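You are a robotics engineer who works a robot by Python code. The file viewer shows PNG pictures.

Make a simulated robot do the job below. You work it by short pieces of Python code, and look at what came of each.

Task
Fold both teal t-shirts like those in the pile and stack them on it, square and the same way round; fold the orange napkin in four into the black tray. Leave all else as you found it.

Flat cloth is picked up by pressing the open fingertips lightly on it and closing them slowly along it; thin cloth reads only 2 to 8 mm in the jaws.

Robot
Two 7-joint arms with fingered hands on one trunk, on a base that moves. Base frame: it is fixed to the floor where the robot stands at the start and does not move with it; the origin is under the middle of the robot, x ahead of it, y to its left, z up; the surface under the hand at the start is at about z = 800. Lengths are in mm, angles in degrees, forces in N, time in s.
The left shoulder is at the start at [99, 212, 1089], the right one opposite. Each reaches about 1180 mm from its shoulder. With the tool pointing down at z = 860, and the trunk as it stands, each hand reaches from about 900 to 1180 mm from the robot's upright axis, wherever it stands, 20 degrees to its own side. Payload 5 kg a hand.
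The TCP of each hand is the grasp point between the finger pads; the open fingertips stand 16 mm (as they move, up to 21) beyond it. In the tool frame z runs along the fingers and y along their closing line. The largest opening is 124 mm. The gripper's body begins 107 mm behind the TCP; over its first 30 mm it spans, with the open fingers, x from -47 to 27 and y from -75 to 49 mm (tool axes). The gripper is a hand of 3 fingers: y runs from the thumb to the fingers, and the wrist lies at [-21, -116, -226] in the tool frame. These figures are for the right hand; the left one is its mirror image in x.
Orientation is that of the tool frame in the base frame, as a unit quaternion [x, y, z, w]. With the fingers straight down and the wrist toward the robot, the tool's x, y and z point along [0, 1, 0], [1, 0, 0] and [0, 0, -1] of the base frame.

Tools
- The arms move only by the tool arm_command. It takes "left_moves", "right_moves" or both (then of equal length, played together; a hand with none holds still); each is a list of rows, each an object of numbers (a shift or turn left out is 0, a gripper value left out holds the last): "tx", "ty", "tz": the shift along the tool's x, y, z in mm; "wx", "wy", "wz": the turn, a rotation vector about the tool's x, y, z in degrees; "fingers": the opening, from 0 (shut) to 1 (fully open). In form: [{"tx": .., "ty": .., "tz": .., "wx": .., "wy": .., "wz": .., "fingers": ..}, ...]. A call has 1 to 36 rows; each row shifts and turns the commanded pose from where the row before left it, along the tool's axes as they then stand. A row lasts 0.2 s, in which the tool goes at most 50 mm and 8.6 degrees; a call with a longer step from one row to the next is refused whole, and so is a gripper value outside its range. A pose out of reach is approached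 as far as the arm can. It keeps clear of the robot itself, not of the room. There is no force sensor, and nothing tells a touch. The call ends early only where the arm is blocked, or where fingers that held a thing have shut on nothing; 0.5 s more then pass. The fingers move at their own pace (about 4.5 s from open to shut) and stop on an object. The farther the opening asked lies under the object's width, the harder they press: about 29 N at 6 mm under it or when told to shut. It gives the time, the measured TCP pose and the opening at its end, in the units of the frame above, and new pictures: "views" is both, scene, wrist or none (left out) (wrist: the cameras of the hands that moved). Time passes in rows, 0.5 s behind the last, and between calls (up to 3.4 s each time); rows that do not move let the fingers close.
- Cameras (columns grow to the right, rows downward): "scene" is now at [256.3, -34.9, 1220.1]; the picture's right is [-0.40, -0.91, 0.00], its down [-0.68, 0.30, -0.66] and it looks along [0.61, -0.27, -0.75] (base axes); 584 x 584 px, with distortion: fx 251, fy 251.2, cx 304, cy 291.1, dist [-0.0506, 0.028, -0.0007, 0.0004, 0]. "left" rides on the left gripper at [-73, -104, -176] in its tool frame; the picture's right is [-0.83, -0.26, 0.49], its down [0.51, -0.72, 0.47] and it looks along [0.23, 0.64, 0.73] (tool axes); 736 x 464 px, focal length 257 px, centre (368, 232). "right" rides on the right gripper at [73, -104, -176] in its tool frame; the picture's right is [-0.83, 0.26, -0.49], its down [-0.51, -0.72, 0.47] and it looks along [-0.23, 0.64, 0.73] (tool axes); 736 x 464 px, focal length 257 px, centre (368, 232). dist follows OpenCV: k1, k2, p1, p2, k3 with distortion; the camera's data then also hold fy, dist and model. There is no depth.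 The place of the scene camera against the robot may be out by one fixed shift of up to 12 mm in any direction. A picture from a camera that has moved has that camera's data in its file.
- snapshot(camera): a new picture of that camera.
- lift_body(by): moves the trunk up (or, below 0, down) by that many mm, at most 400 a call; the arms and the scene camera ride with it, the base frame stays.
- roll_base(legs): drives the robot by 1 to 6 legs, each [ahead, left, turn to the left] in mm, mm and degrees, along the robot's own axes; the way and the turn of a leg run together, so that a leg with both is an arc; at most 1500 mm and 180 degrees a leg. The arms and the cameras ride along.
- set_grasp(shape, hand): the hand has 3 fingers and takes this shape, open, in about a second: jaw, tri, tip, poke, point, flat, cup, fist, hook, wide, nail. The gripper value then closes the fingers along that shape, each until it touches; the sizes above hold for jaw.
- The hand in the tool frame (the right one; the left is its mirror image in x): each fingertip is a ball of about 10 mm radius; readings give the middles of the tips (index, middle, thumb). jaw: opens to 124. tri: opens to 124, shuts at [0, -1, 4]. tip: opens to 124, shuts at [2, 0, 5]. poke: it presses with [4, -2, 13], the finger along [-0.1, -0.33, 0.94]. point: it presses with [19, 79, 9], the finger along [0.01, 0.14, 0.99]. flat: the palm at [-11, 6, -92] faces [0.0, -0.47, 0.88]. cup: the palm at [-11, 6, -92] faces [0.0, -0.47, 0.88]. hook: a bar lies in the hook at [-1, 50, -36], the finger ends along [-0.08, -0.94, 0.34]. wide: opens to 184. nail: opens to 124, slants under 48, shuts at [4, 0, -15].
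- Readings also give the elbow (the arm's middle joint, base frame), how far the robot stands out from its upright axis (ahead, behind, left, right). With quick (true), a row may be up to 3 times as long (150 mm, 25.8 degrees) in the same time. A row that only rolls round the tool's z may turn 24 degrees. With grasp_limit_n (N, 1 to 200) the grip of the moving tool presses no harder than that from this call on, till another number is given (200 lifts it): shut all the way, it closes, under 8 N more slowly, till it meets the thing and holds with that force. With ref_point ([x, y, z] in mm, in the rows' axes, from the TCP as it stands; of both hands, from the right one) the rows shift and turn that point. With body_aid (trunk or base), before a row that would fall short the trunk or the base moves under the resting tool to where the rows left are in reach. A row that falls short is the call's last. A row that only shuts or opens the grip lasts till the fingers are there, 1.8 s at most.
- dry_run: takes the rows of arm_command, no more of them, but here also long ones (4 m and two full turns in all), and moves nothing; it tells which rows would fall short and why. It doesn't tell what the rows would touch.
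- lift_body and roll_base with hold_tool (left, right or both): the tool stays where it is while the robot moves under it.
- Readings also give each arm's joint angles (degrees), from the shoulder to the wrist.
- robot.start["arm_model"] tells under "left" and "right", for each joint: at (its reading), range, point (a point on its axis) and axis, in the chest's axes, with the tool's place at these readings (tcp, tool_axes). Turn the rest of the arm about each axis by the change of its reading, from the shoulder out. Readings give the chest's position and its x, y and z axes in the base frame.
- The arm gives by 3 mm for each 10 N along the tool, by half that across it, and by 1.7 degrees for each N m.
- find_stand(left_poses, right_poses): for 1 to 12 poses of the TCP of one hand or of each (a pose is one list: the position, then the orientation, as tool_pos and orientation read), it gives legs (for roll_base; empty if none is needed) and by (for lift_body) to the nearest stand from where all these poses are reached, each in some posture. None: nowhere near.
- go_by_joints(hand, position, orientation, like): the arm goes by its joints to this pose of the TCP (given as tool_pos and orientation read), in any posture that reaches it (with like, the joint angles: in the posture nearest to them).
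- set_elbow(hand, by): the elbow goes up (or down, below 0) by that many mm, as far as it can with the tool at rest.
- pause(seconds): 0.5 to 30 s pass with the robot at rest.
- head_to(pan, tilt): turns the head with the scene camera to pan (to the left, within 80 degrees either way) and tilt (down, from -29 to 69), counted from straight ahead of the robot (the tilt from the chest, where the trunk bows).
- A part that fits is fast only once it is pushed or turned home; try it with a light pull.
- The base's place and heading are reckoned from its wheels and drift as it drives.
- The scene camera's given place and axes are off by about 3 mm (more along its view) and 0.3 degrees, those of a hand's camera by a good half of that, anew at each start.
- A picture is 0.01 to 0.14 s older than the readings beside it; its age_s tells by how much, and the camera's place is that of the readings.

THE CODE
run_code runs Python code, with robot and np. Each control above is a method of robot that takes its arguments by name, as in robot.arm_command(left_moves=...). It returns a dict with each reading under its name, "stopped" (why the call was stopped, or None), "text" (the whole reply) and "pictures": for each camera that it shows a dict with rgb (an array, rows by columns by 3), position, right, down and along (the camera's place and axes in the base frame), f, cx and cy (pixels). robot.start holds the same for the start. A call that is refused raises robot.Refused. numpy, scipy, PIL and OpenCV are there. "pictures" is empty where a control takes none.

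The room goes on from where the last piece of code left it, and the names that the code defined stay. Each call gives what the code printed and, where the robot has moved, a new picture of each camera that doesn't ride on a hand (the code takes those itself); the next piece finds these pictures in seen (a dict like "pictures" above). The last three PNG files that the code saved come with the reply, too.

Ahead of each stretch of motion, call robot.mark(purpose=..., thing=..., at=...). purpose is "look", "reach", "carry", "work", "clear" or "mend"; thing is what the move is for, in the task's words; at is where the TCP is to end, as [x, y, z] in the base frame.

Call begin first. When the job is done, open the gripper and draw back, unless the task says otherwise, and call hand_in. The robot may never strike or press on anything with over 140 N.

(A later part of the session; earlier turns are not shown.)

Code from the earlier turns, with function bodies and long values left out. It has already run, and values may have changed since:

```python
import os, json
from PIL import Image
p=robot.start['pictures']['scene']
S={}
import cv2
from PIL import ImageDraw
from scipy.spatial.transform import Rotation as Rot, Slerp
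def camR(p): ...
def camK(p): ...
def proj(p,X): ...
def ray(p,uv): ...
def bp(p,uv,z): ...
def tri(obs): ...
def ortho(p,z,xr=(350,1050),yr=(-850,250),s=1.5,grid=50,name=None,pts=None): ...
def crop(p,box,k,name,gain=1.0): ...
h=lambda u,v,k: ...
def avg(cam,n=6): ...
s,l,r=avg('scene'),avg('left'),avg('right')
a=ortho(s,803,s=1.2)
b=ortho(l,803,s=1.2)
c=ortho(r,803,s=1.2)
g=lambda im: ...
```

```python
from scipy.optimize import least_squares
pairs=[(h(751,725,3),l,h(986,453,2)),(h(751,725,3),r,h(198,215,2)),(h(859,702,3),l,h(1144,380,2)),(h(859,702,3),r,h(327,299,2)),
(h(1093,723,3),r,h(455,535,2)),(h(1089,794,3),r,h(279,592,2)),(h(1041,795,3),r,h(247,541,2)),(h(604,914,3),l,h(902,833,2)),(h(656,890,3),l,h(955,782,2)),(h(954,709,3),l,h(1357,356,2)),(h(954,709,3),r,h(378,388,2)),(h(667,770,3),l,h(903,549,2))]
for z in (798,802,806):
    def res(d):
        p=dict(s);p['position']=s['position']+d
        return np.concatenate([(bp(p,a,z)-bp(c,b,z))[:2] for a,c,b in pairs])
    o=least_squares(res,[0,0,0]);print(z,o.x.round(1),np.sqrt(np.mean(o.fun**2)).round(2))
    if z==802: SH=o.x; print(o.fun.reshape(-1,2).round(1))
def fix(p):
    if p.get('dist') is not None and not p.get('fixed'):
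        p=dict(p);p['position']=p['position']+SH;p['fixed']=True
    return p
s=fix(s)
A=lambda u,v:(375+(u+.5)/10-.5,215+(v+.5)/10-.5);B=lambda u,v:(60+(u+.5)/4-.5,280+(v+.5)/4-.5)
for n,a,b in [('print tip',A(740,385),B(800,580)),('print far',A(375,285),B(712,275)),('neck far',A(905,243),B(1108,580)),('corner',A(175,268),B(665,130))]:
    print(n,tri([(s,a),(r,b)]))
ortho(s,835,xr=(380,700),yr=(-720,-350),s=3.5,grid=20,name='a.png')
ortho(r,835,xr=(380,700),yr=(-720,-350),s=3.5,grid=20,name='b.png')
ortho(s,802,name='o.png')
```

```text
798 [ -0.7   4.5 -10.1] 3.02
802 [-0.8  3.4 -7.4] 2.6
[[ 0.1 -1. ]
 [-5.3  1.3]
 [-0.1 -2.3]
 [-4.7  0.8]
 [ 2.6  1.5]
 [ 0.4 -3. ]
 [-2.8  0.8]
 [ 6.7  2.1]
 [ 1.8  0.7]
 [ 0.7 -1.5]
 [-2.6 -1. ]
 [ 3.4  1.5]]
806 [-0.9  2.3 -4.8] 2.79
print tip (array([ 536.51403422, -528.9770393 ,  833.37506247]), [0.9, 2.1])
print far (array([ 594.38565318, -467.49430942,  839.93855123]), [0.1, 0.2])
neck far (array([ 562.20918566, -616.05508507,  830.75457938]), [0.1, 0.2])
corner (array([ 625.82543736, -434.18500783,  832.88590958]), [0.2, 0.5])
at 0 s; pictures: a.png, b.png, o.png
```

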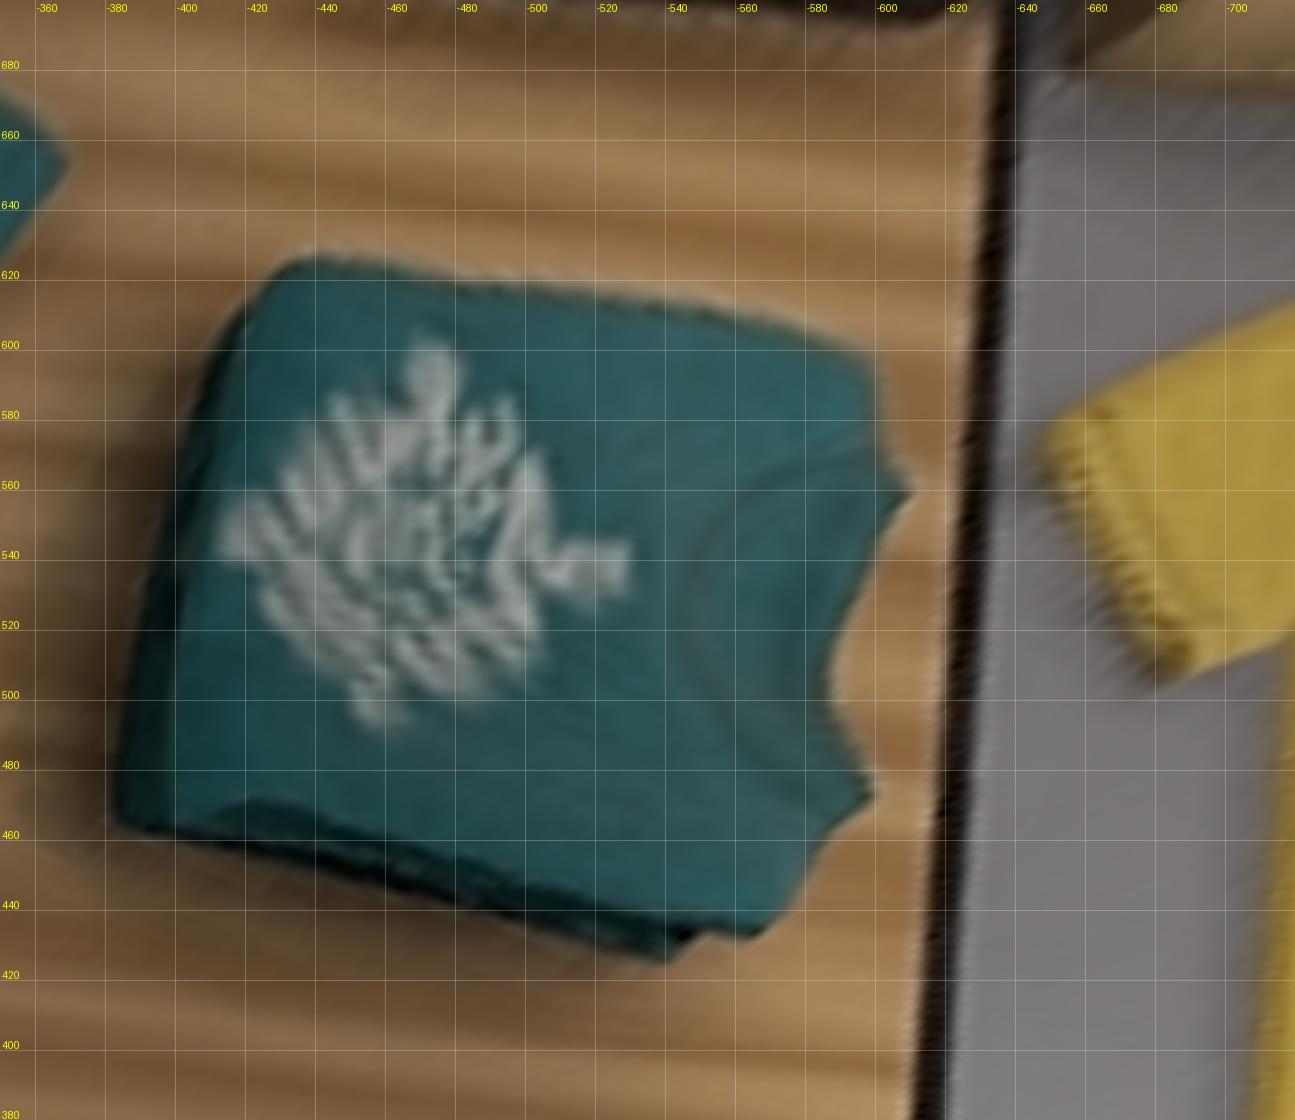

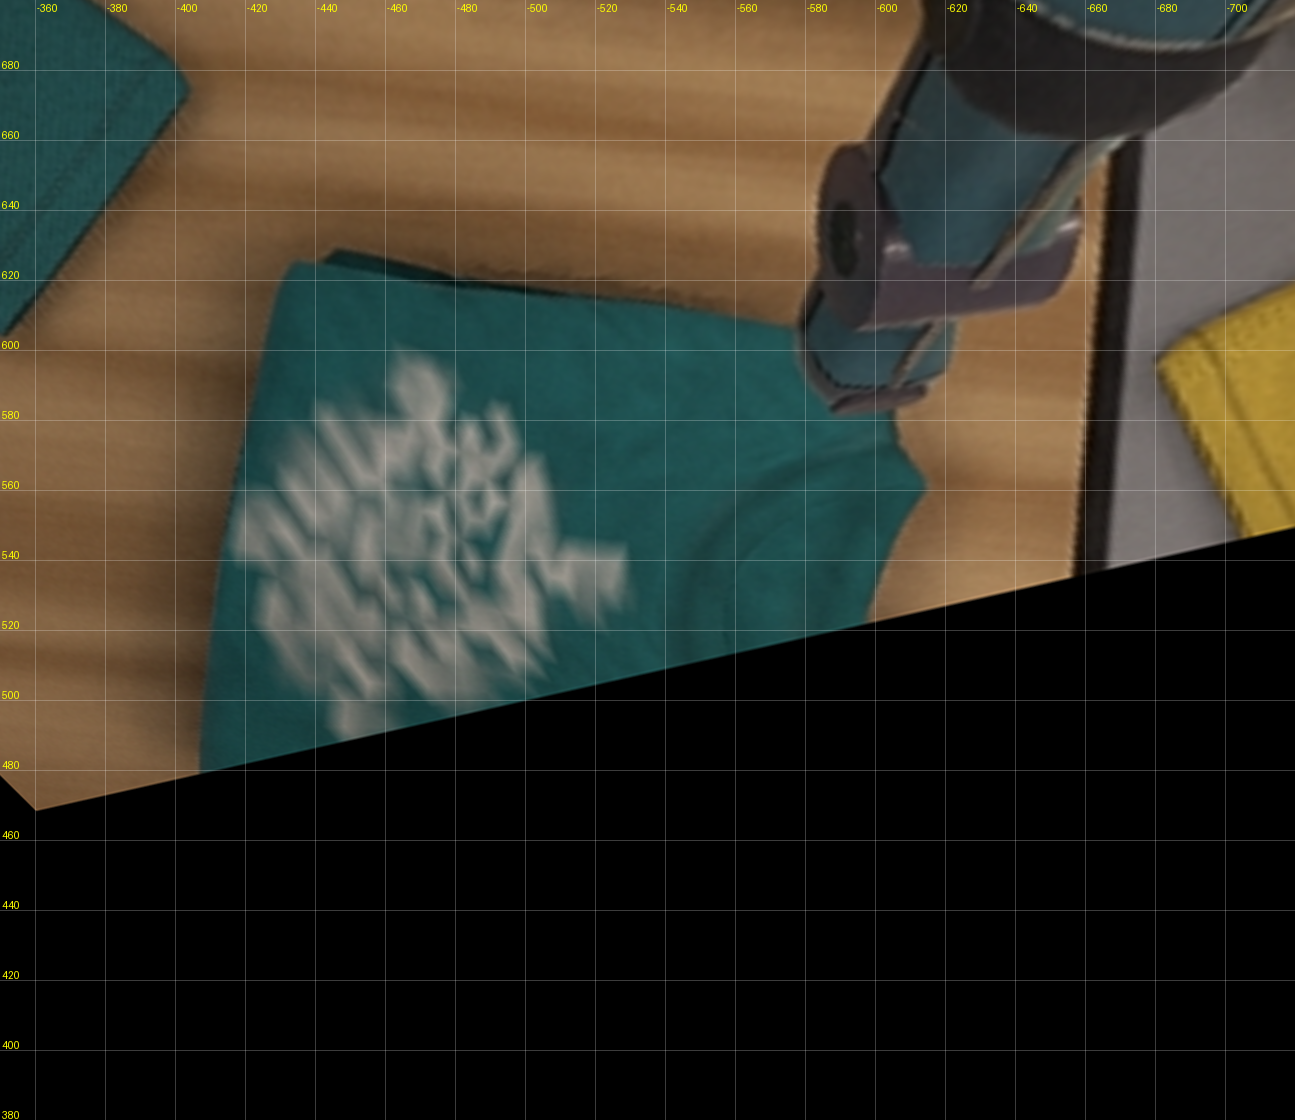

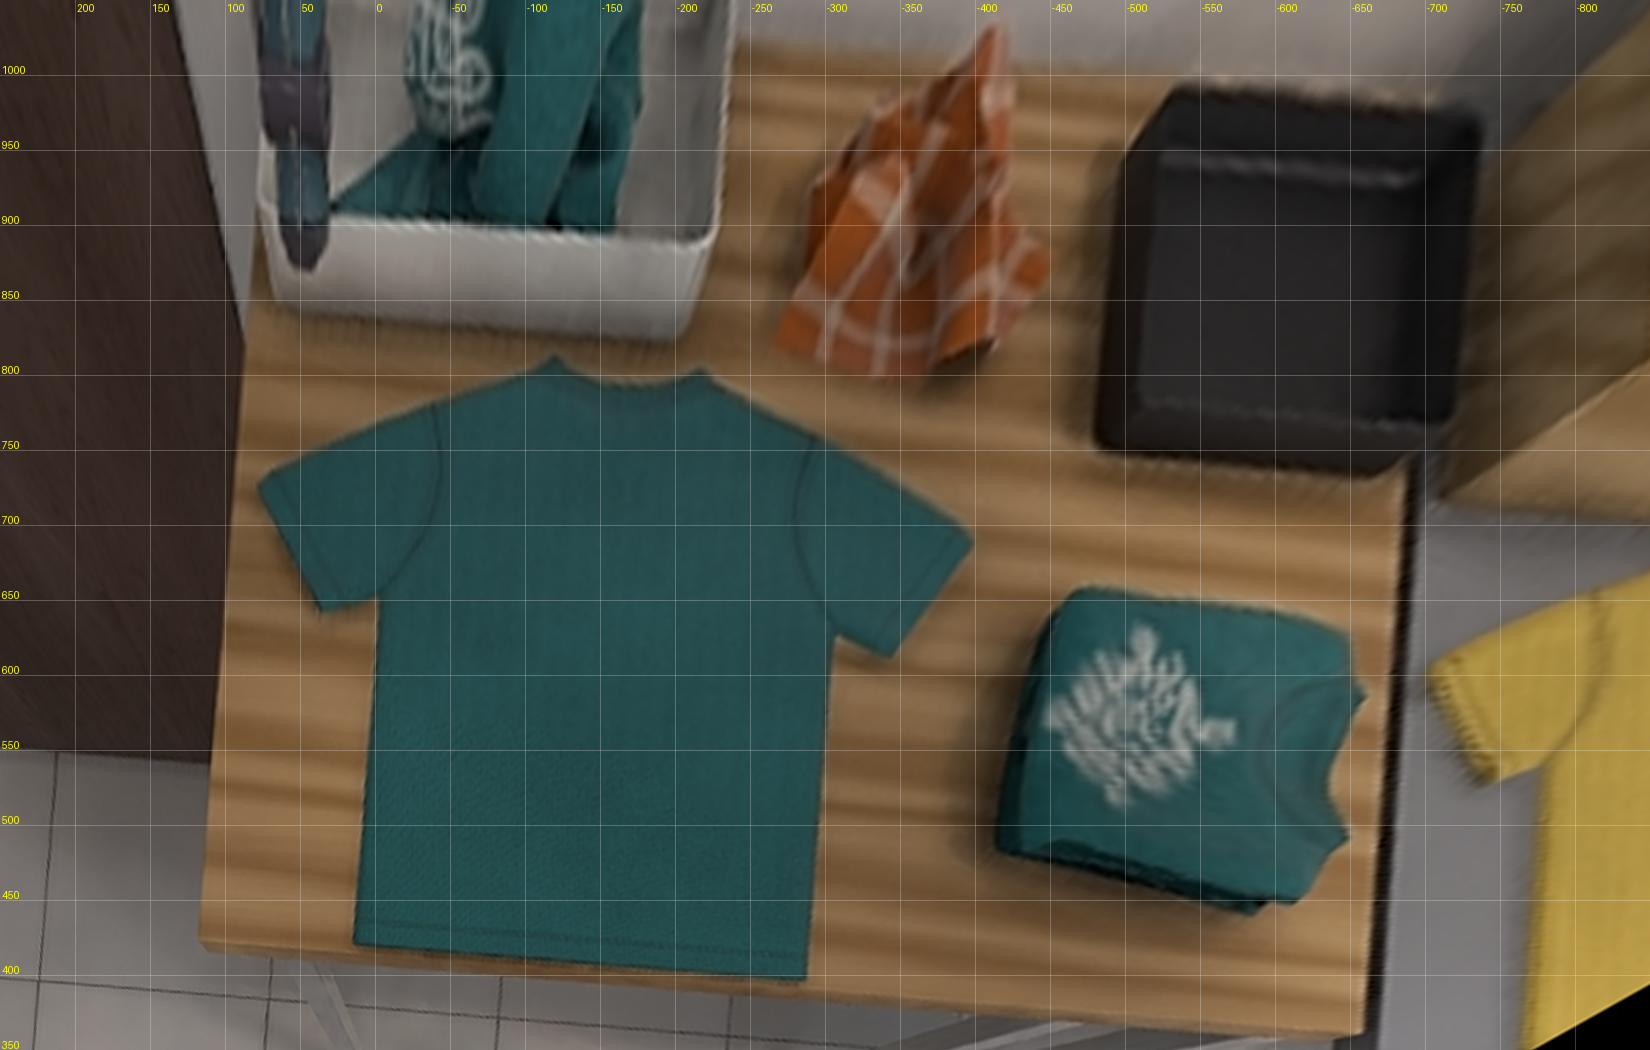

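```python
AM=robot.start['arm_model']
ST=dict(robot.start)
def chest(st=None):
    st=st or ST
    return np.array(st['chest position']),np.array(st['chest axes']).T
def rod(a,t):
    K=np.array([[0,-a[2],a[1]],[a[2],0,-a[0]],[-a[1],a[0],0]]);return np.eye(3)+np.sin(t)*K+(1-np.cos(t))*K@K
_M={}
for hd in ('left','right'):
    m=AM[hd];ax=np.array(m['axis']);ax/=np.linalg.norm(ax,axis=1)[:,None]
    _M[hd]=(np.array(m['at']),np.array(m['point']),ax,np.array(m['tcp']),Rot.from_matrix(np.array(m['tool_axes']).T).as_matrix(),np.array(m['range']))
def fk(hd,q,ch=None):
    at,pt,ax,tcp,Rt,rg=_M[hd];p,R=ch or chest();R=R.copy();p=p.copy()
    P=[];Ax=[]
    for i in range(7):
        P.append(R@pt[i]+p);Ax.append(R@ax[i])
        Ri=rod(ax[i],np.radians(q[i]-at[i]));p=p+R@(pt[i]-Ri@pt[i]);R=R@Ri
    return R@tcp+p,R@Rt,np.array(P),np.array(Ax)
def ik(hd,pos,R,q0,ch=None,it=80,marg=3):
    rg=_M[hd][5];q=np.array(q0,float)
    for k in range(it):
        p,Rc,P,Ax=fk(hd,q,ch)
        e=np.concatenate([pos-p,300*Rot.from_matrix(R@Rc.T).as_rotvec()])
        if np.linalg.norm(e)<0.5: return q,True
        J=np.concatenate([np.cross(Ax,p-P).T,300*Ax.T])
        for rep in range(3):
            dq=np.degrees(J.T@np.linalg.solve(J@J.T+400*np.eye(6),e))
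            bad=((q<=rg[:,0]+marg)&(dq<0))|((q>=rg[:,1]-marg)&(dq>0))
            if not bad.any():break
            J[:,bad]=0
        dq*=min(1,15/max(1e-6,np.abs(dq).max()))
        q=np.clip(q+dq,rg[:,0]+marg,rg[:,1]-marg)
    return q,False
R0=np.array([[0,1,0],[1,0,0],[0,0,-1.]]).T
def ori(yaw=0,pitch=0,roll=0):
    # yaw: heading of tool y (deg, ccw); pitch>0: fingers lean forward (along tool y); roll>0: fingers lean to tool +x
    return Rot.from_euler('z',yaw,degrees=True).as_matrix()@R0@Rot.from_euler('x',-pitch,degrees=True).as_matrix()@Rot.from_euler('y',roll,degrees=True).as_matrix()
for hd in ('left','right'):
    p,R,P,Ax=fk(hd,ST[hd+'_joint angles']);print(p.round(),P.round().tolist())
import time
t=time.time()
for yaw in (-45,0,45,90,135):
    print('right hand yaw',yaw)
    for x in (400,500,600,700,800,900,1000):
        print(x,' '.join('%s'%(('%4d'%q[5]) if ok else '   .') for q,ok in [ik('right',np.array([x,y,815.]),ori(yaw),ST['right_joint angles']) for y in (300,200,100,0,-100,-200,-300,-400,-500)]))
print(time.time()-t)
```

```text
[730.  17. 957.] [[99.0, 128.0, 1089.0], [99.0, 212.0, 1089.0], [217.0, 292.0, 1076.0], [514.0, 450.0, 1056.0], [570.0, 323.0, 1098.0], [614.0, 38.0, 1183.0], [647.0, 38.0, 1139.0]]
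[ 643. -527. 1014.] [[99.0, -128.0, 1089.0], [99.0, -212.0, 1089.0], [90.0, -352.0, 1119.0], [106.0, -679.0, 1197.0], [249.0, -659.0, 1217.0], [527.0, -547.0, 1239.0], [560.0, -547.0, 1195.0]]
right hand yaw -45
400    .    .    .    .    .    .    .    .    .
500    .    .    .    .    .    .    .    .  -70
600    .    .    .    . -105  -78  -75  -73  -87
700    .    .    .    . -106  -76  -68  -64  -61
800    .    .    .    .    .  -78  -62  -58  -53
900    .    .    .    .    .    .  -66  -53  -48
1000    .    .    .    .    .    .    .  -63  -51
right hand yaw 0
400    .    .    .    .    .    .    .    .    .
500    .    .    .    .    .    .    .    .  -31
600    .    .    .  -92  -60  -55  -50  -58  -41
700    .    .    .    .  -55  -47  -42  -38  -37
800    .    .    .    .  -54  -39  -34  -30  -27
900    .    .    .    .  -64  -40  -28  -26  -27
1000    .    .    .    .    .    .  -37  -30  -33
right hand yaw 45
400    .    .    .    .    .    .    .    .  -39
500    .    .    .    .    .    .  -42  -35  -39
600    .    .    .  -35  -27  -23  -66  -49  -46
700    .    .    .  -34  -18  -19  -26  -33  -72
800    .    .    .  -43  -22  -25  -30  -36  -43
900    .    .    .    .  -37  -32  -36  -42  -49
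1000    .    .    .    .    .    .  -47  -53    .
right hand yaw 90
400    .    .  -88    .    .    .  -54  -59  -67
500    .    .    .  -85  -83  -77  -68  -66  -71
600    .    .    .  -29  -33  -85  -87  -86  -86
700    .    .    .  -39  -41  -46  -52  -60 -100
800    .    .    .    .  -50  -54  -60  -67  -75
900    .    .    .    .    .  -69  -70  -78  -93
1000    .    .    .    .    .    .    .    .    .
right hand yaw 135
400    .  -90  -93  -96  -96  -93  -89  -89  -93
500    .    .    .  -99 -103 -104 -104 -103 -105
600    .    .    .  -70  -60 -110 -112 -112 -112
700    .    .    .    .  -72  -73  -78  -84 -112
800    .    .    .    .    .  -90  -88  -93 -101
900    .    .    .    .    .    .    .    .    .
1000    .    .    .    .    .    .    .    .    .
2.9144644737243652
at 0 s; pictures: none, as the robot has not moved
```

```python
rng=np.random.default_rng(0)
def mik(hd,pos,R,ch=None,n=10):
    rg=_M[hd][5];out=[]
    seeds=[ST['right_joint angles'] if hd=='right' else ST['left_joint angles']]+[rng.uniform(rg[:,0],rg[:,1]) for i in range(n)]
    for q0 in seeds:
        q,ok=ik(hd,np.array(pos,float),R,q0,ch,it=40)
        if ok: out.append(q)
    return out
def chp(dz,pitch,dx=0):
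    return np.array([82.6+dx,0,1100.6+dz]),Rot.from_euler('y',pitch,degrees=True).as_matrix()
for ch,nm in ((chp(0,36),'now'),(chp(200,20),'+200')):
  for yaw in (0,45,90):
    print(nm,'right hand yaw',yaw)
    for x in (400,550,700,850,1000):
        print(x,' '.join('%2d'%len(mik('right',[x,y,815.],ori(yaw),ch,6)) for y in (300,150,0,-150,-300,-450)))
def Q(R): return Rot.from_matrix(R).as_quat().round(5).tolist()
print(robot.find_stand(left_poses=[[420,0,815]+Q(ori(-90))],right_poses=[[420,-280,815]+Q(ori(90))]))
print(robot.find_stand(left_poses=[[420,0,815]+Q(ori(0))],right_poses=[[420,-280,815]+Q(ori(0))]))
```

```text
now right hand yaw 0
400  0  1  0  0  0  0
550  3  1  2  0  0  6
700  4  2  3  3  4  5
850  3  2  2  5  5  6
1000  0  2  2  1  4  4
now right hand yaw 45
400  2  0  0  0  0  6
550  2  1  6  3  5  6
700  2  1  6  4  5  6
850  4  2  3  2  5  7
1000  0  0  1  3  5  6
now right hand yaw 90
400  2  3  0  0  7  5
550  5  4  5  6  5  3
700  2  1  6  3  5  4
850  2  3  1  5  5  6
1000  0  0  0  0  0  0
+200 right hand yaw 0
400  3  3  0  0  0  5
550  3  2  2  3  3  5
700  1  2  4  2  2  6
850  1  2  4  3  6  6
1000  0  1  1  5  4  3
+200 right hand yaw 45
400  3  3  0  0  2  6
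550  2  2  5  3  7  3
700  3  1  6  4  5  7
850  4  1  2  2  6  5
1000  0  4  1  3  3  0
+200 right hand yaw 90
400  3  3  2  6  4  4
550  4  4  4  4  4  4
700  3  4  4  2  3  4
850  4  2  2  4  5  4
1000  0  0  0  0  0  0
{'stopped': None, 'text': 'legs: []\nby: 0.0', 'legs': [], 'by': 0.0, 'pictures': {}}
{'stopped': None, 'text': 'legs: []\nby: 200.0', 'legs': [], 'by': 200.0, 'pictures': {}}
at 0 s; pictures: scene
```

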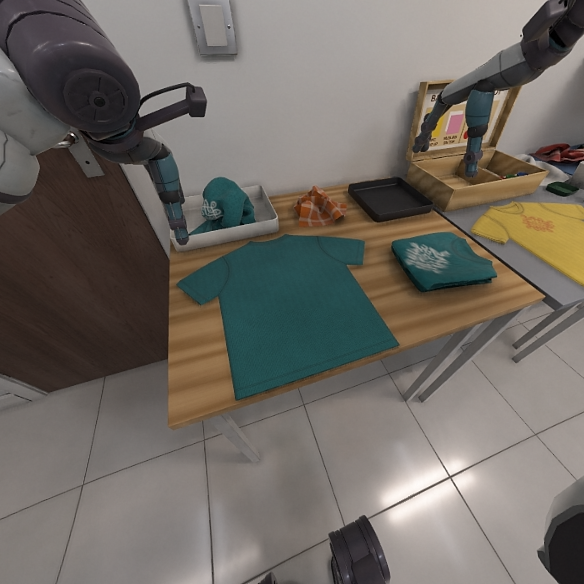

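```python
def swivel_ik(hd,pos,R,ch=None):
    # best joint-limit margin over the self-motion, from a few seeds
    rg=_M[hd][5];best=(-1,None)
    for q0 in ([51,103,-5,113,90,-60,25],[120,34,-70,115,55,-98,73],[90,60,-50,100,70,-50,30],[130,70,-80,100,20,-50,-20],[60,60,-50,100,120,-70,-40]):
        for mg in (3,15,30):
            q,ok=ik(hd,np.array(pos,float),R,q0,ch,it=40,marg=mg)
            if not ok:break
            m=min((q-rg[:,0]).min(),(rg[:,1]-q).min())
            if m>best[0]:best=(m,q)
            q0=q
    return best
for ch,nm in ((chp(0,36),'now'),(chp(120,28),'+120'),(chp(240,15,-20),'+240')):
  for yaw in (90,45,0):
    print(nm,'right hand yaw',yaw)
    for x in (450,520,600,700,800,900):
        print(x,' '.join('%3d'%swivel_ik('right',[x,y,815.],ori(yaw),ch)[0] for y in (220,150,0,-80,-150,-230)))
```

```text
now right hand yaw 90
450  19  13   4   3   3   6
520  27  21  14  12  13  15
600  38  32  25  24  24  26
700  38  46  41  40  40  42
800  32  40  50  49  48  45
900  21  30  44  43  41  38
now right hand yaw 45
450  12   5  -1  -1  -1  -1
520  19  12  -1  -1  -1   3
600  28  22  13  11  11  13
700  38  35  27  26  26  27
800  35  43  43  42  42  43
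900  29  37  51  56  56  55
now right hand yaw 0
450   5   4  -1  -1  -1  -1
520   6   5  -1  -1  -1  -1
600   8   8  10   6   4   4
700  17  17  21  20  18  18
800  25  25  29  32  34  34
900  24  32  36  38  41  45
+120 right hand yaw 90
450  22  17   8   7   7  10
520  31  25  17  16  17  19
600  41  36  29  27  28  30
700  38  46  44  43  43  45
800  31  39  54  52  49  46
900  19  28  43  48  45  41
+120 right hand yaw 45
450  16   9  -1  -1  -1  -1
520  22  16   7   5   5   7
600  31  25  17  15  15  17
700  39  39  31  29  29  31
800  35  43  47  45  45  47
900  28  36  51  58  63  66
+120 right hand yaw 0
450   9   7  -1  -1  -1  -1
520  11  10   5  -1  -1  -1
600  16  17  14  11   9   9
700  25  25  27  24  22  22
800  28  34  38  39  37  37
900  23  32  45  48  51  54
+240 right hand yaw 90
450  33  27  20  18  19  21
520  41  35  28  27  27  30
600  39  46  39  38  38  40
700  34  42  55  54  54  52
800  26  34  48  54  52  49
900  -1   9  34  37  37  32
+240 right hand yaw 45
450  26  20  11   9   9  11
520  32  27  18  16  16  18
600  39  36  28  26  26  28
700  37  44  42  40  40  42
800  32  39  53  56  56  58
900  22  31  45  52  56  60
+240 right hand yaw 0
450  19  17  10   6   4   4
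520  23  22  17  13  11  11
600  27  28  25  22  20  20
700  29  37  38  34  33  33
800  25  34  49  49  48  48
900  18  27  43  51  56  62
at 0 s; pictures: none, as the robot has not moved
```

```python
def upd(r,show=True):
    global ST
    ST={**ST,**{k:v for k,v in r.items() if k not in('pictures','text')}}
    if show:
        print('t',r.get('time'),'stopped',r.get('stopped'))
        for hd in ('left','right'):
            if hd+'_tool_pos' in r: print(' ',hd,r[hd+'_tool_pos'],'gap',r.get(hd+'_finger_gap'),'q',r.get(hd+'_joint angles'))
    return r
s0,l0,r0=s,l,r
robot.mark(purpose='reach',thing='flat teal t-shirt',at=[690,50,1000])
rr=upd(robot.lift_body(by=150));print(rr['text'])
rr=upd(robot.roll_base(legs=[[-160,-98,-4.3]]));print(rr['text'])
```

```text
t 2.4 stopped None
  left [730.3, 17.9, 1106.6] gap 123.7 q [94.5, 23.9, -48.4, 111.8, 40.2, -111.0, 57.3]
  right [643.8, -527.8, 1163.6] gap 123.7 q [29.2, 101.9, 8.9, 110.3, 89.7, -61.2, 25.2]
time: 2.4
left_tool_pos: [730.3, 17.9, 1106.6]
left_orientation: [0.706, 0.708, 0.001, -0.001]
left_finger_gap: 123.7
left_shape: jaw
left_fingertips: [[-8.9, 71.8, 3.8], [15.9, 71.8, 4.6], [0.1, -71.9, 2.3]]
left_joint angles: [94.5, 23.9, -48.4, 111.8, 40.2, -111.0, 57.3]
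left_elbow: [495.0, 381.1, 1078.0]
right_tool_pos: [643.8, -527.8, 1163.6]
right_orientation: [0.708, 0.706, 0.0, 0.002]
right_finger_gap: 123.7
right_shape: jaw
right_fingertips: [[9.1, 71.1, 4.2], [-14.9, 71.8, 5.3], [0.4, -71.6, 2.6]]
right_joint angles: [29.2, 101.9, 8.9, 110.3, 89.7, -61.2, 25.2]
right_elbow: [105.8, -679.0, 1338.1]
trunk travel left (down, up): [-427.0, 136.0]
robot x, y, heading: [1.9, -0.5, -0.1]
stands out: [820.0, 260.0, 470.0, 760.0]
chest position: [56.2, -0.1, 1242.0]
chest axes: [[0.8852, 0.0002, -0.4653], [-0.0001, 1.0, 0.0002], [0.4653, -0.0001, 0.8852]]
head pan, tilt: [-23.9, 48.4]
t 4.6 stopped None
  left [569.4, -131.8, 1106.5] gap 123.7 q [94.5, 23.9, -48.4, 111.7, 40.3, -111.0, 57.3]
  right [441.5, -668.7, 1163.7] gap 123.7 q [29.1, 102.0, 9.0, 110.3, 89.7, -61.1, 25.1]
time: 4.6
left_tool_pos: [569.4, -131.8, 1106.5]
left_orientation: [0.732, 0.681, -0.001, -0.001]
left_finger_gap: 123.7
left_shape: jaw
left_fingertips: [[-8.9, 71.8, 3.8], [15.9, 71.8, 4.6], [0.1, -71.9, 2.3]]
left_joint angles: [94.5, 23.9, -48.4, 111.7, 40.3, -111.0, 57.3]
left_elbow: [362.0, 248.0, 1078.0]
right_tool_pos: [441.5, -668.7, 1163.7]
right_orientation: [0.735, 0.678, 0.0, 0.003]
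right_finger_gap: 123.7
right_shape: jaw
right_fingertips: [[9.1, 71.1, 4.2], [-14.9, 71.8, 5.3], [0.4, -71.6, 2.6]]
right_joint angles: [29.1, 102.0, 9.0, 110.3, 89.7, -61.1, 25.1]
right_elbow: [-106.1, -778.1, 1337.9]
trunk travel left (down, up): [-427.0, 136.0]
robot x, y, heading: [-161.1, -92.8, -4.5]
stands out: [830.0, 260.0, 470.0, 760.0]
chest position: [-104.3, -97.5, 1242.0]
chest axes: [[0.8825, -0.0678, -0.4654], [0.0765, 0.9971, -0.0002], [0.4641, -0.0354, 0.8851]]
head pan, tilt: [-23.9, 48.4]
at 5 s; pictures: scene
```

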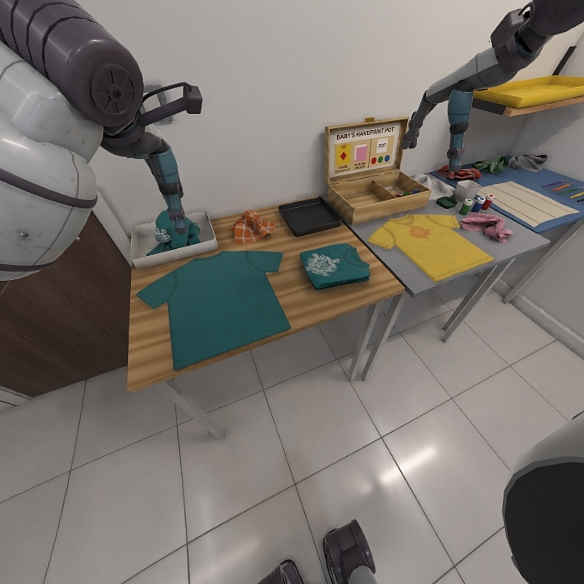

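```python
def look(n=4,cams=('scene','left','right')):
    global s,l,r
    if 'scene' in cams: s=fix(avg('scene',n))
    if 'left' in cams: l=avg('left',n)
    if 'right' in cams: r=avg('right',n)
look(6)
print(s['position'])
ortho(s,802,name='o.png')
ortho(l,802,name='a.png',s=1.2);ortho(r,802,name='b.png',s=1.2)
```

```text
[  53.19885328 -141.20410723 1367.09122374]
at 5 s; pictures: o.png, a.png, b.png
```

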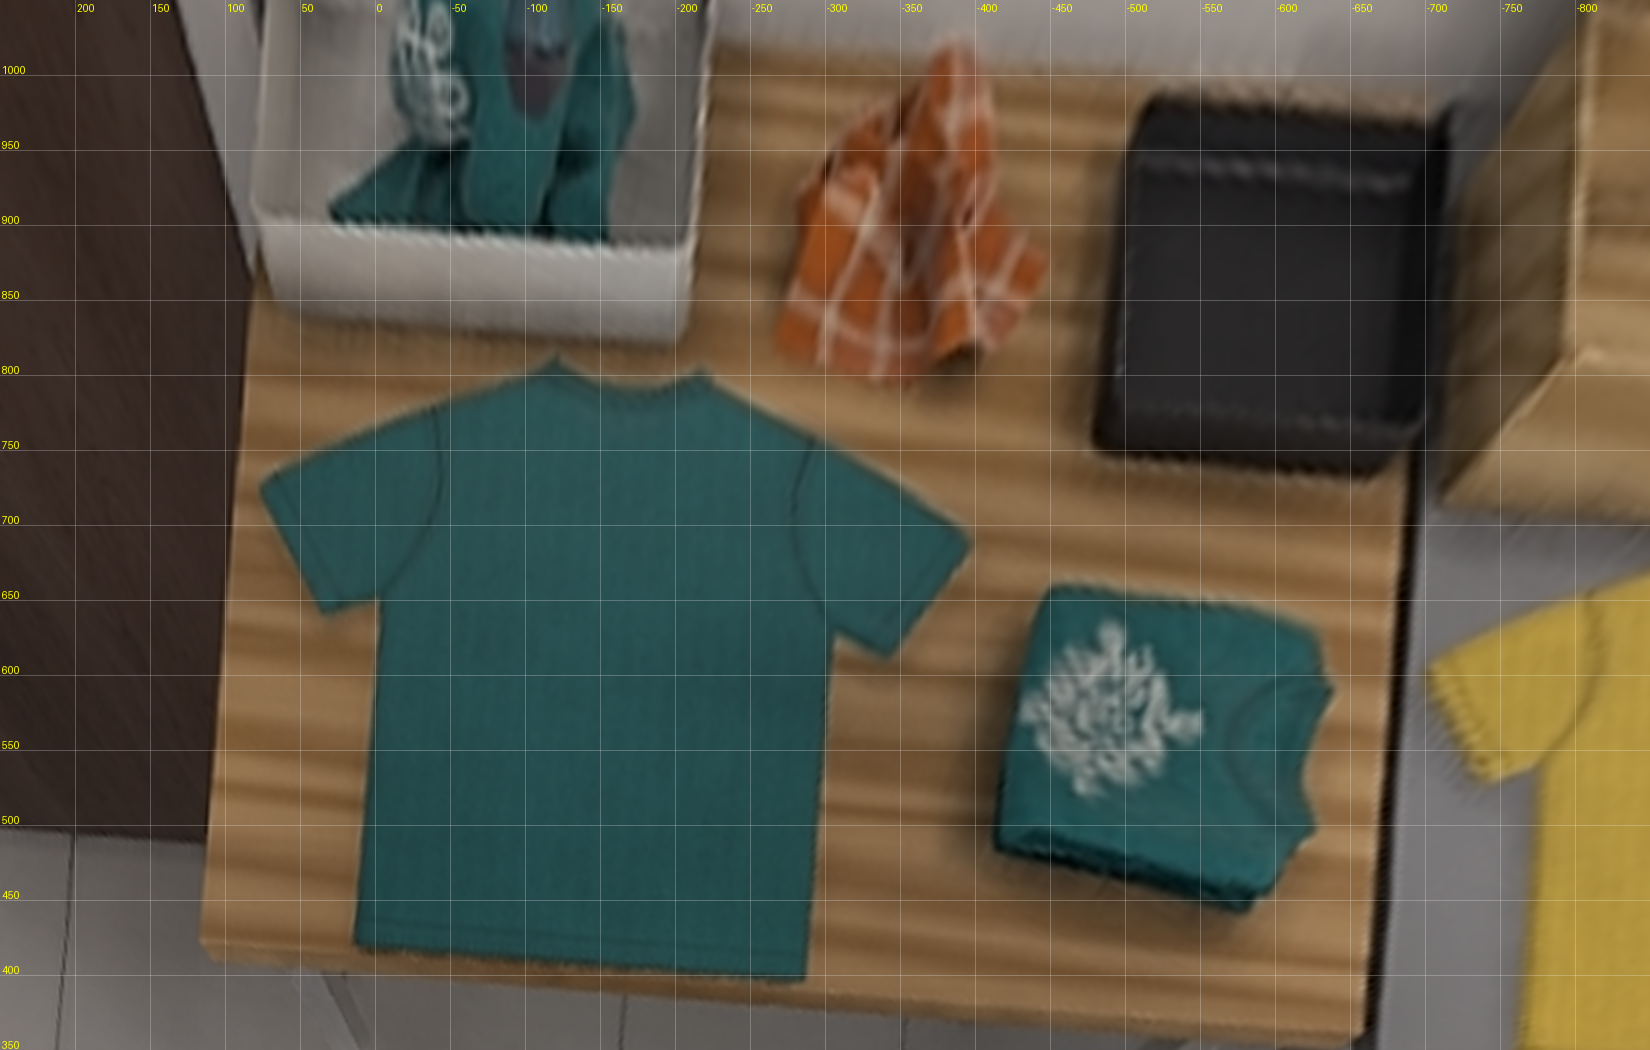

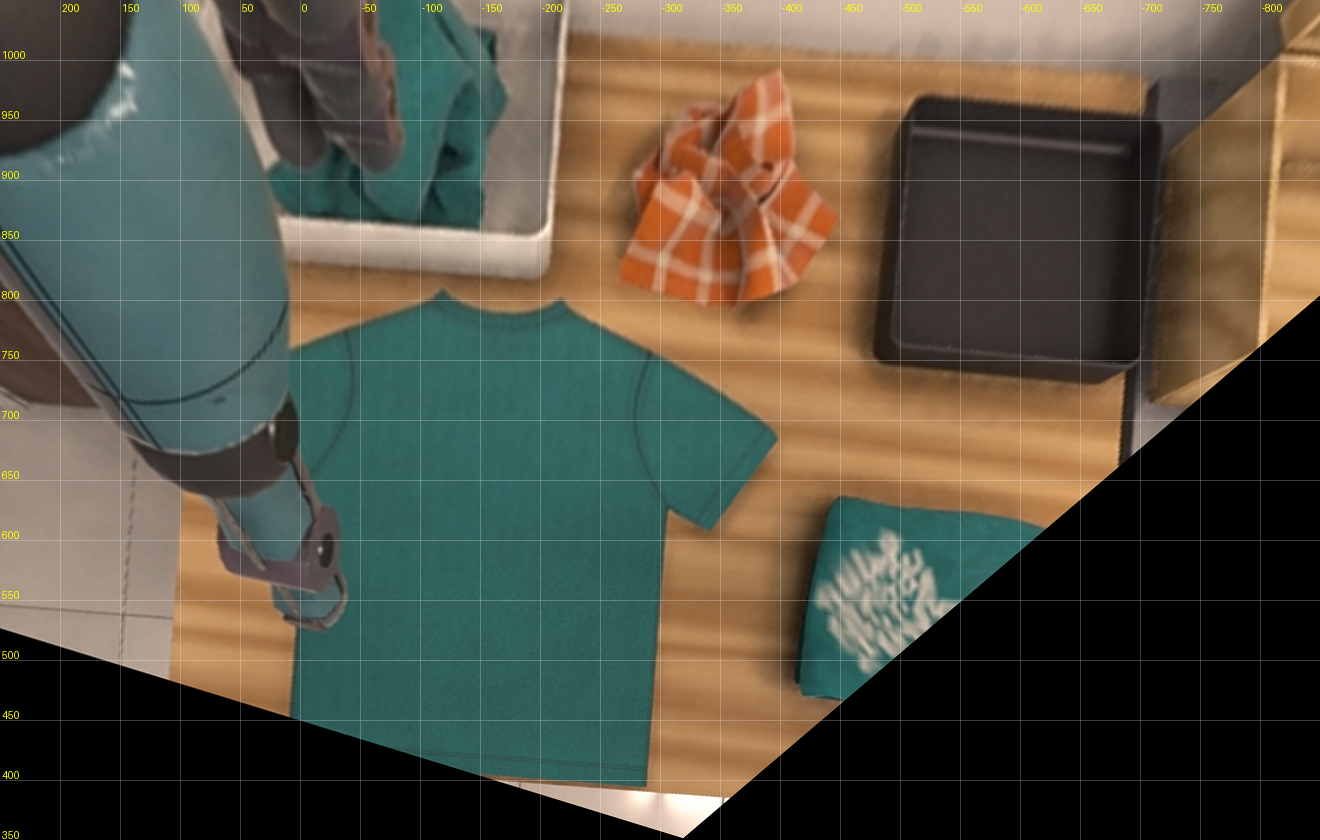

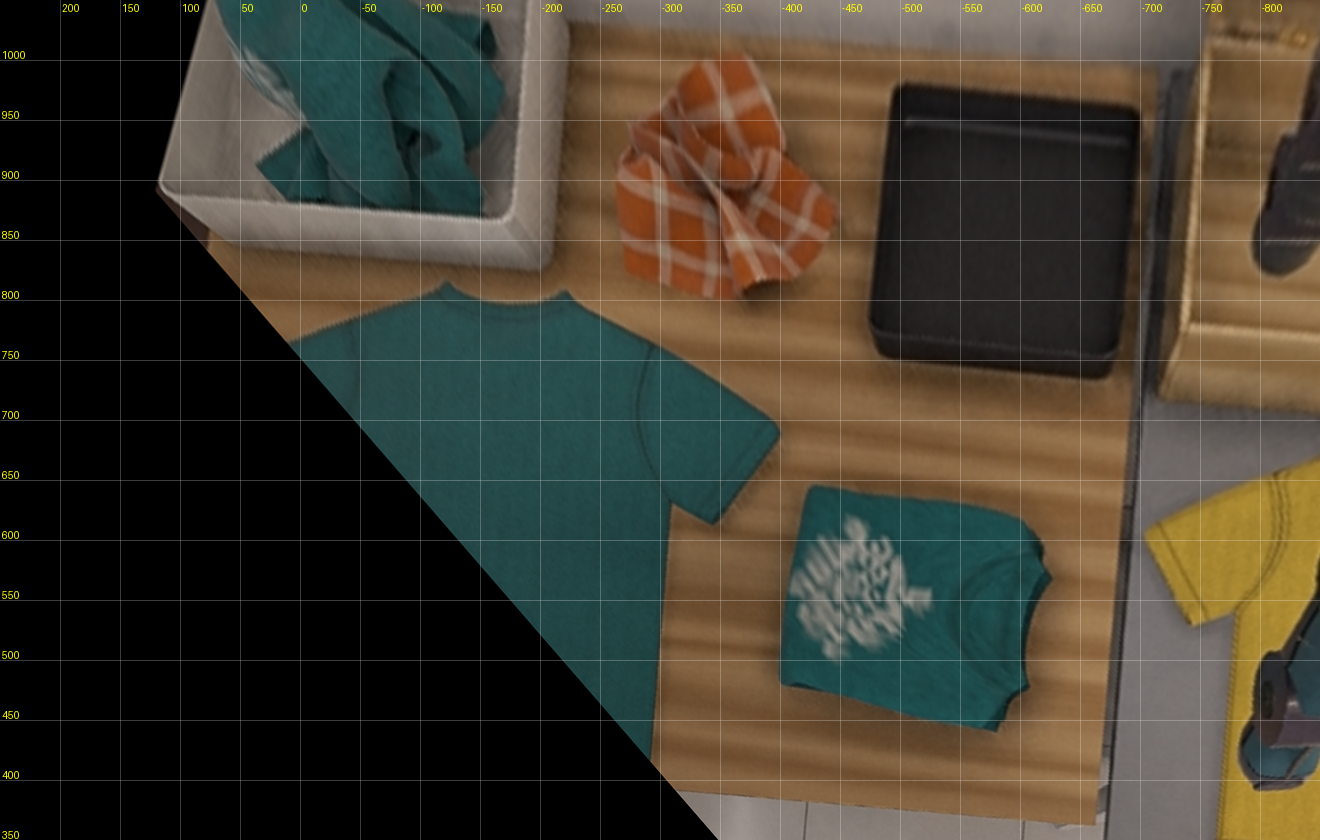

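```python
def cropat(p,X,rad,name,size=1000,gain=1.4):
    c=proj(p,np.array(X,float));d=np.linalg.norm(np.array(X)-p['position']);k=int(p['f']*rad/d*1.2)
    box=(int(c[0]-k),int(c[1]-k),int(c[0]+k),int(c[1]+k));crop(p,box,size/(2*k),name,gain);print(name,box,size/(2*k));return box
cropat(r,[535,-510,820],140,'a.png',gain=1.9)
cropat(l,[930,-80,850],200,'b.png')
cropat(r,[930,-80,850],260,'c.png',gain=1.9)
```

```text
a.png (135, 190, 289, 344) 6.4935064935064934
b.png (261, 117, 449, 305) 5.319148936170213
c.png (31, -51, 205, 122) 5.747126436781609
at 5 s; pictures: a.png, b.png, c.png
```

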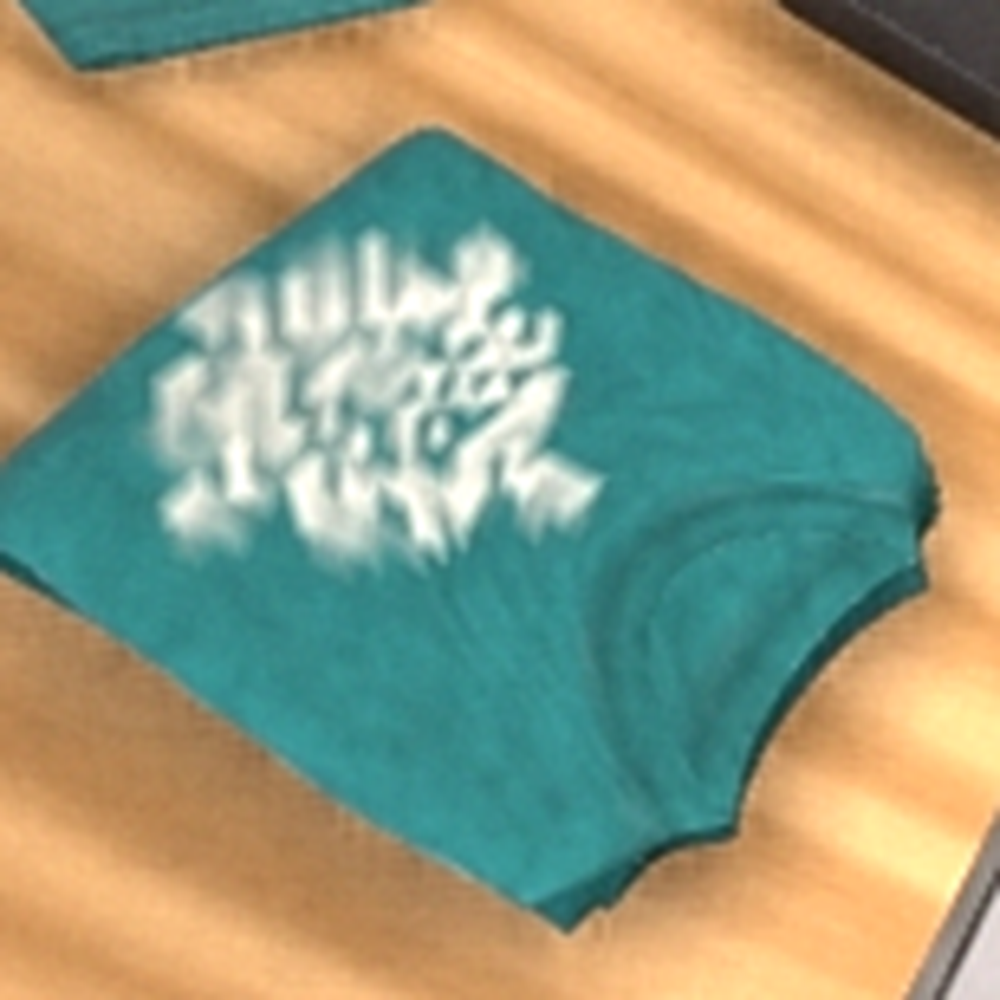

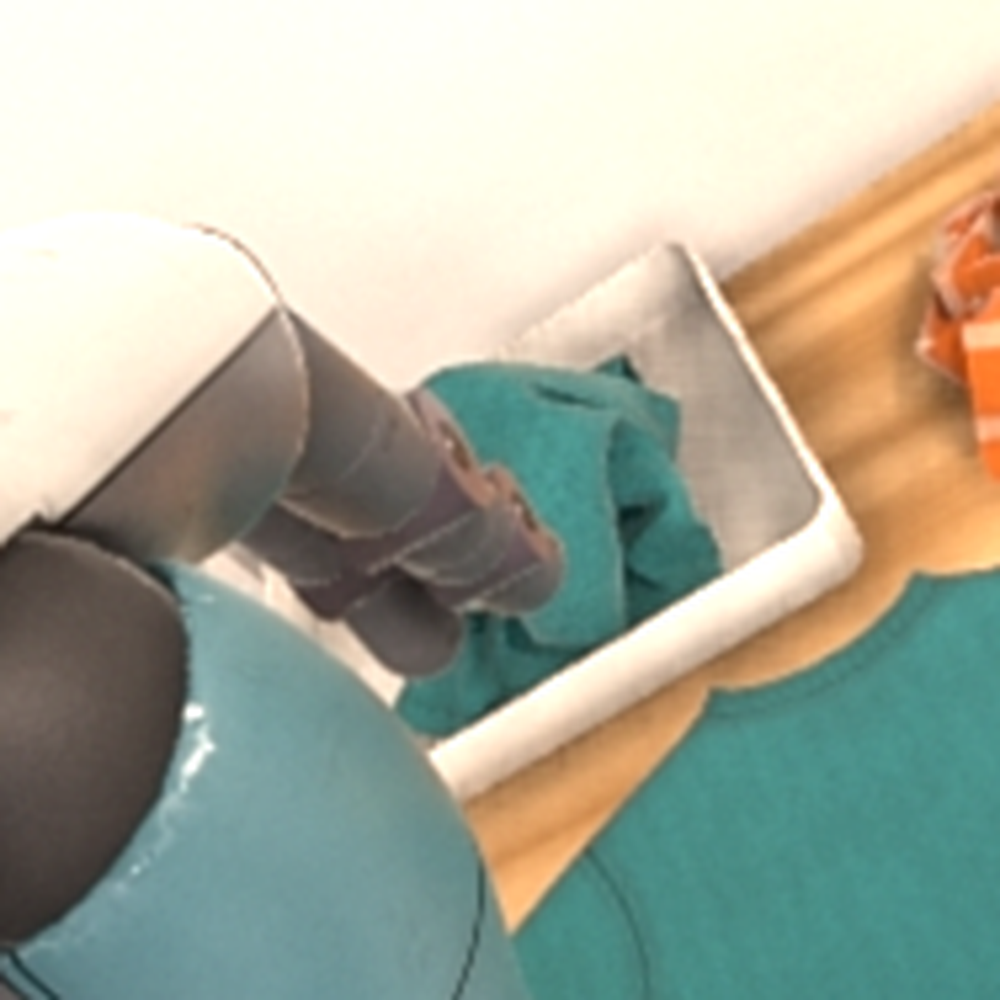

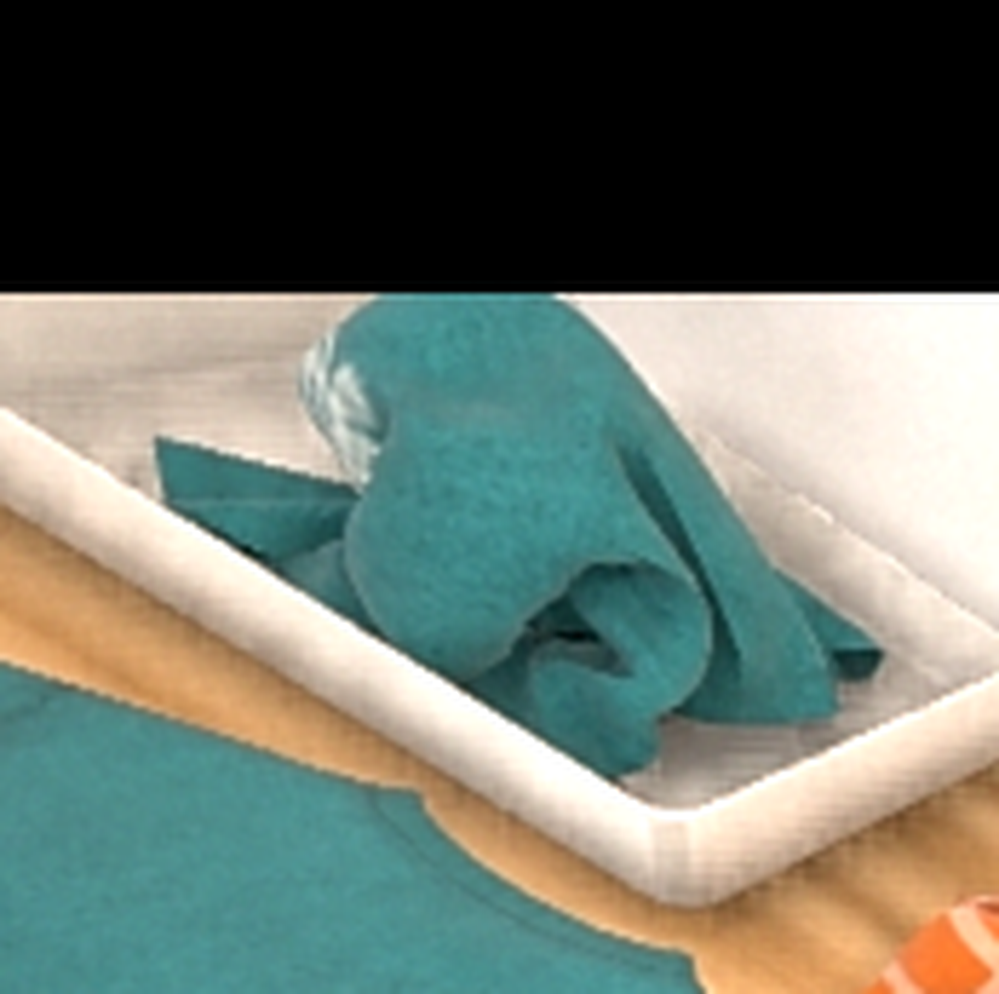

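```python
TH=-4.44;TO=np.array([408.5,-137.,0]);TR=Rot.from_euler('z',TH,degrees=True).as_matrix()
def W(u,v=None,z=None):
    a=np.array(u,float) if v is None else np.array([u,v,z],float)
    return a@TR.T+TO
def T(X): return (np.array(X,float)-TO)@TR
def O(yaw=0,pitch=0,roll=0): return TR@ori(yaw,pitch,roll)
def top(p,z,ur=(-60,620),vr=(-560,300),k=1.6,grid=50,name='o.png',pts=None,gain=1.3,lines=None):
    us=np.arange(ur[1],ur[0],-1/k);vs=np.arange(vr[1],vr[0],-1/k)
    U,V=np.meshgrid(us,vs,indexing='ij')
    uv=proj(p,W(np.stack([U,V,np.full_like(U,z)],-1))).astype(np.float32)
    im=cv2.remap(p['rgb'],uv[...,0],uv[...,1],cv2.INTER_CUBIC)
    im=np.clip(im*gain,0,255).astype(np.uint8)
    I=Image.fromarray(im).convert('RGB');d=ImageDraw.Draw(I,'RGBA')
    if grid:
        for x in range(int(np.ceil(ur[0]/grid))*grid,ur[1],grid):
            rr=(ur[1]-x)*k;d.line([(0,rr),(I.width,rr)],fill=(255,255,255,45));d.text((2,rr-11),str(x),fill=(255,255,0,255))
        for y in range(int(np.ceil(vr[0]/grid))*grid,vr[1],grid):
            c=(vr[1]-y)*k;d.line([(c,0),(c,I.height)],fill=(255,255,255,45));d.text((c+2,2),str(y),fill=(255,255,0,255))
    f=lambda q:((vr[1]-q[1])*k,(ur[1]-q[0])*k)
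    for q in (pts or []):
        c,rr=f(q);d.ellipse([c-3,rr-3,c+3,rr+3],outline=(255,0,0,255))
    for ln in (lines or []): d.line([f(q) for q in ln],fill=(255,0,0,200))
    if name: I.save(name)
    return I
def hcat(ims,name):
    H=max(i.height for i in ims);I=Image.new('RGB',(sum(i.width for i in ims),H));x=0
    for i in ims: I.paste(i,(x,0));x+=i.width
    I.save(name)
CMD={}
def sync(hds=('left','right')):
    for hd in hds:
        g=CMD[hd][2] if hd in CMD else 124.
        CMD[hd]=(T(ST[hd+'_tool_pos']),TR.T@Rot.from_quat(ST[hd+'_orientation']).as_matrix(),g)
sync()
# poses are (table pos, table-frame R, gap mm)
def P(u,v,z,yaw,pitch=0,roll=0,g=None): return (np.array([u,v,z],float),ori(yaw,pitch,roll),g)
def rows_of(hd,poses):
    p,R,g=CMD[hd];rows=[]
    for p1,R1,g1 in poses:
        t=R.T@(p1-p);w=np.degrees(Rot.from_matrix(R.T@R1).as_rotvec())
        row=dict(zip(('tx','ty','tz','wx','wy','wz'),[round(float(x),3) for x in (*t,*w)]))
        if g1 is not None: row['fingers']=round(float(np.clip(g1/124.,0,1)),4);g=g1
        rows.append(row);p,R=p1,R1
    return rows,(p,R,g)
from scipy.interpolate import PchipInterpolator
def path(start,wps,n=None,step=40.,rstep=7.,ease=True,ts=None):
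    # smooth path through waypoints; returns n poses
    ps=[start]+list(wps);X=np.array([q[0] for q in ps]);Rs=Rot.from_matrix(np.array([q[1] for q in ps]))
    c=np.maximum(np.linalg.norm(np.diff(X,axis=0),axis=1)/step,np.degrees((Rs[:-1].inv()*Rs[1:]).magnitude())/rstep)+1e-3
    tt=np.concatenate([[0],np.cumsum(c)]) if ts is None else np.array(ts,float)
    if n is None: n=int(np.ceil(c.sum()*(1.15 if ease else 1)))+(1 if ease else 0)
    x=np.arange(1,n+1)/n
    if ease:
        w=np.minimum(1,np.minimum(np.arange(n)+.8,n-np.arange(n)-.2)/2.);x=np.cumsum(w)/w.sum()
    x=np.clip(x*tt[-1],0,tt[-1]);Xi=PchipInterpolator(tt,X)(x);Ri=Slerp(tt,Rs)(x).as_matrix()
    out=[]
    for i in range(n):
        j=min(np.searchsorted(tt,x[i]-1e-9),len(ps)-1);out.append((Xi[i],Ri[i],ps[max(j,1)][2]))
    return out
def both(Lw,Rw,n=None,**k):
    if n is None: n=max(len(path(CMD['left'],Lw,**k)),len(path(CMD['right'],Rw,**k)))
    return path(CMD['left'],Lw,n,**k),path(CMD['right'],Rw,n,**k)
def dry(L=None,R=None):
    kw={}
    if L: kw['left_moves']=rows_of('left',L)[0]
    if R: kw['right_moves']=rows_of('right',R)[0]
    for k,v in kw.items(): print(k,len(v),'max',max(np.linalg.norm([x['tx'],x['ty'],x['tz']]) for x in v).round(1),max(np.linalg.norm([x['wx'],x['wy'],x['wz']]) for x in v).round(1))
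    print(robot.dry_run(**kw)['text'])
def status():
    for hd in ('left','right'):
        p=T(ST[hd+'_tool_pos']);Rm=TR.T@Rot.from_quat(ST[hd+'_orientation']).as_matrix()
        print(' ',hd,p.round(1),'err',(p-CMD[hd][0]).round(1),np.degrees(Rot.from_matrix(Rm@CMD[hd][1].T).as_rotvec()).round(1),'gap',ST[hd+'_finger_gap'],'tips',ST[hd+'_fingertips'],'q',np.round(ST[hd+'_joint angles']).tolist(),'elb',T(ST[hd+'_elbow']).round())
def play(L=None,R=None,show=True,**kw):
    n=max(len(L or []),len(R or []))
    if L and len(L)<n: L=L+[L[-1]]*(n-len(L))
    if R and len(R)<n: R=R+[R[-1]]*(n-len(R))
    for a in range(0,n,36):
        k=dict(kw);new={}
        if L: k['left_moves'],new['left']=rows_of('left',L[a:a+36])
        if R: k['right_moves'],new['right']=rows_of('right',R[a:a+36])
        rr=upd(robot.arm_command(**k),False);CMD.update(new)
        if rr['stopped']:
            print('STOPPED',rr['stopped']);status();sync(new.keys());return rr
    if show: print('t',rr['time']);status()
    return rr
top(s,802)
L,R=both([P(270,120,930,-60,g=34),P(288,198,850,-90,g=34)],[P(30,-80,940,60,g=34),P(26,122,850,90,g=34)])
dry(L,R)
```

```text
left_moves 22 max 18.1 4.4
right_moves 22 max 35.2 4.8
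right hand would fall short: row 21, 22 (row 21: joint 1, 2 at its end (1 is at the shoulder); short by 23.0 mm and 3.0 degrees; the last pose is in reach with the trunk moved by 50.0 mm; with body_aid the robot looks for a place from which the rows are in reach)
left fingertips at the last pose, as now bent (base frame): [[696.0, -32.0, 847.0], [721.0, -35.0, 846.0], [716.0, 110.0, 849.0]]
right fingertips at the last pose, as now bent (base frame): [[439.0, 54.0, 846.0], [464.0, 53.0, 845.0], [437.0, -90.0, 848.0]]
at 5 s; pictures: scene, o.png
```

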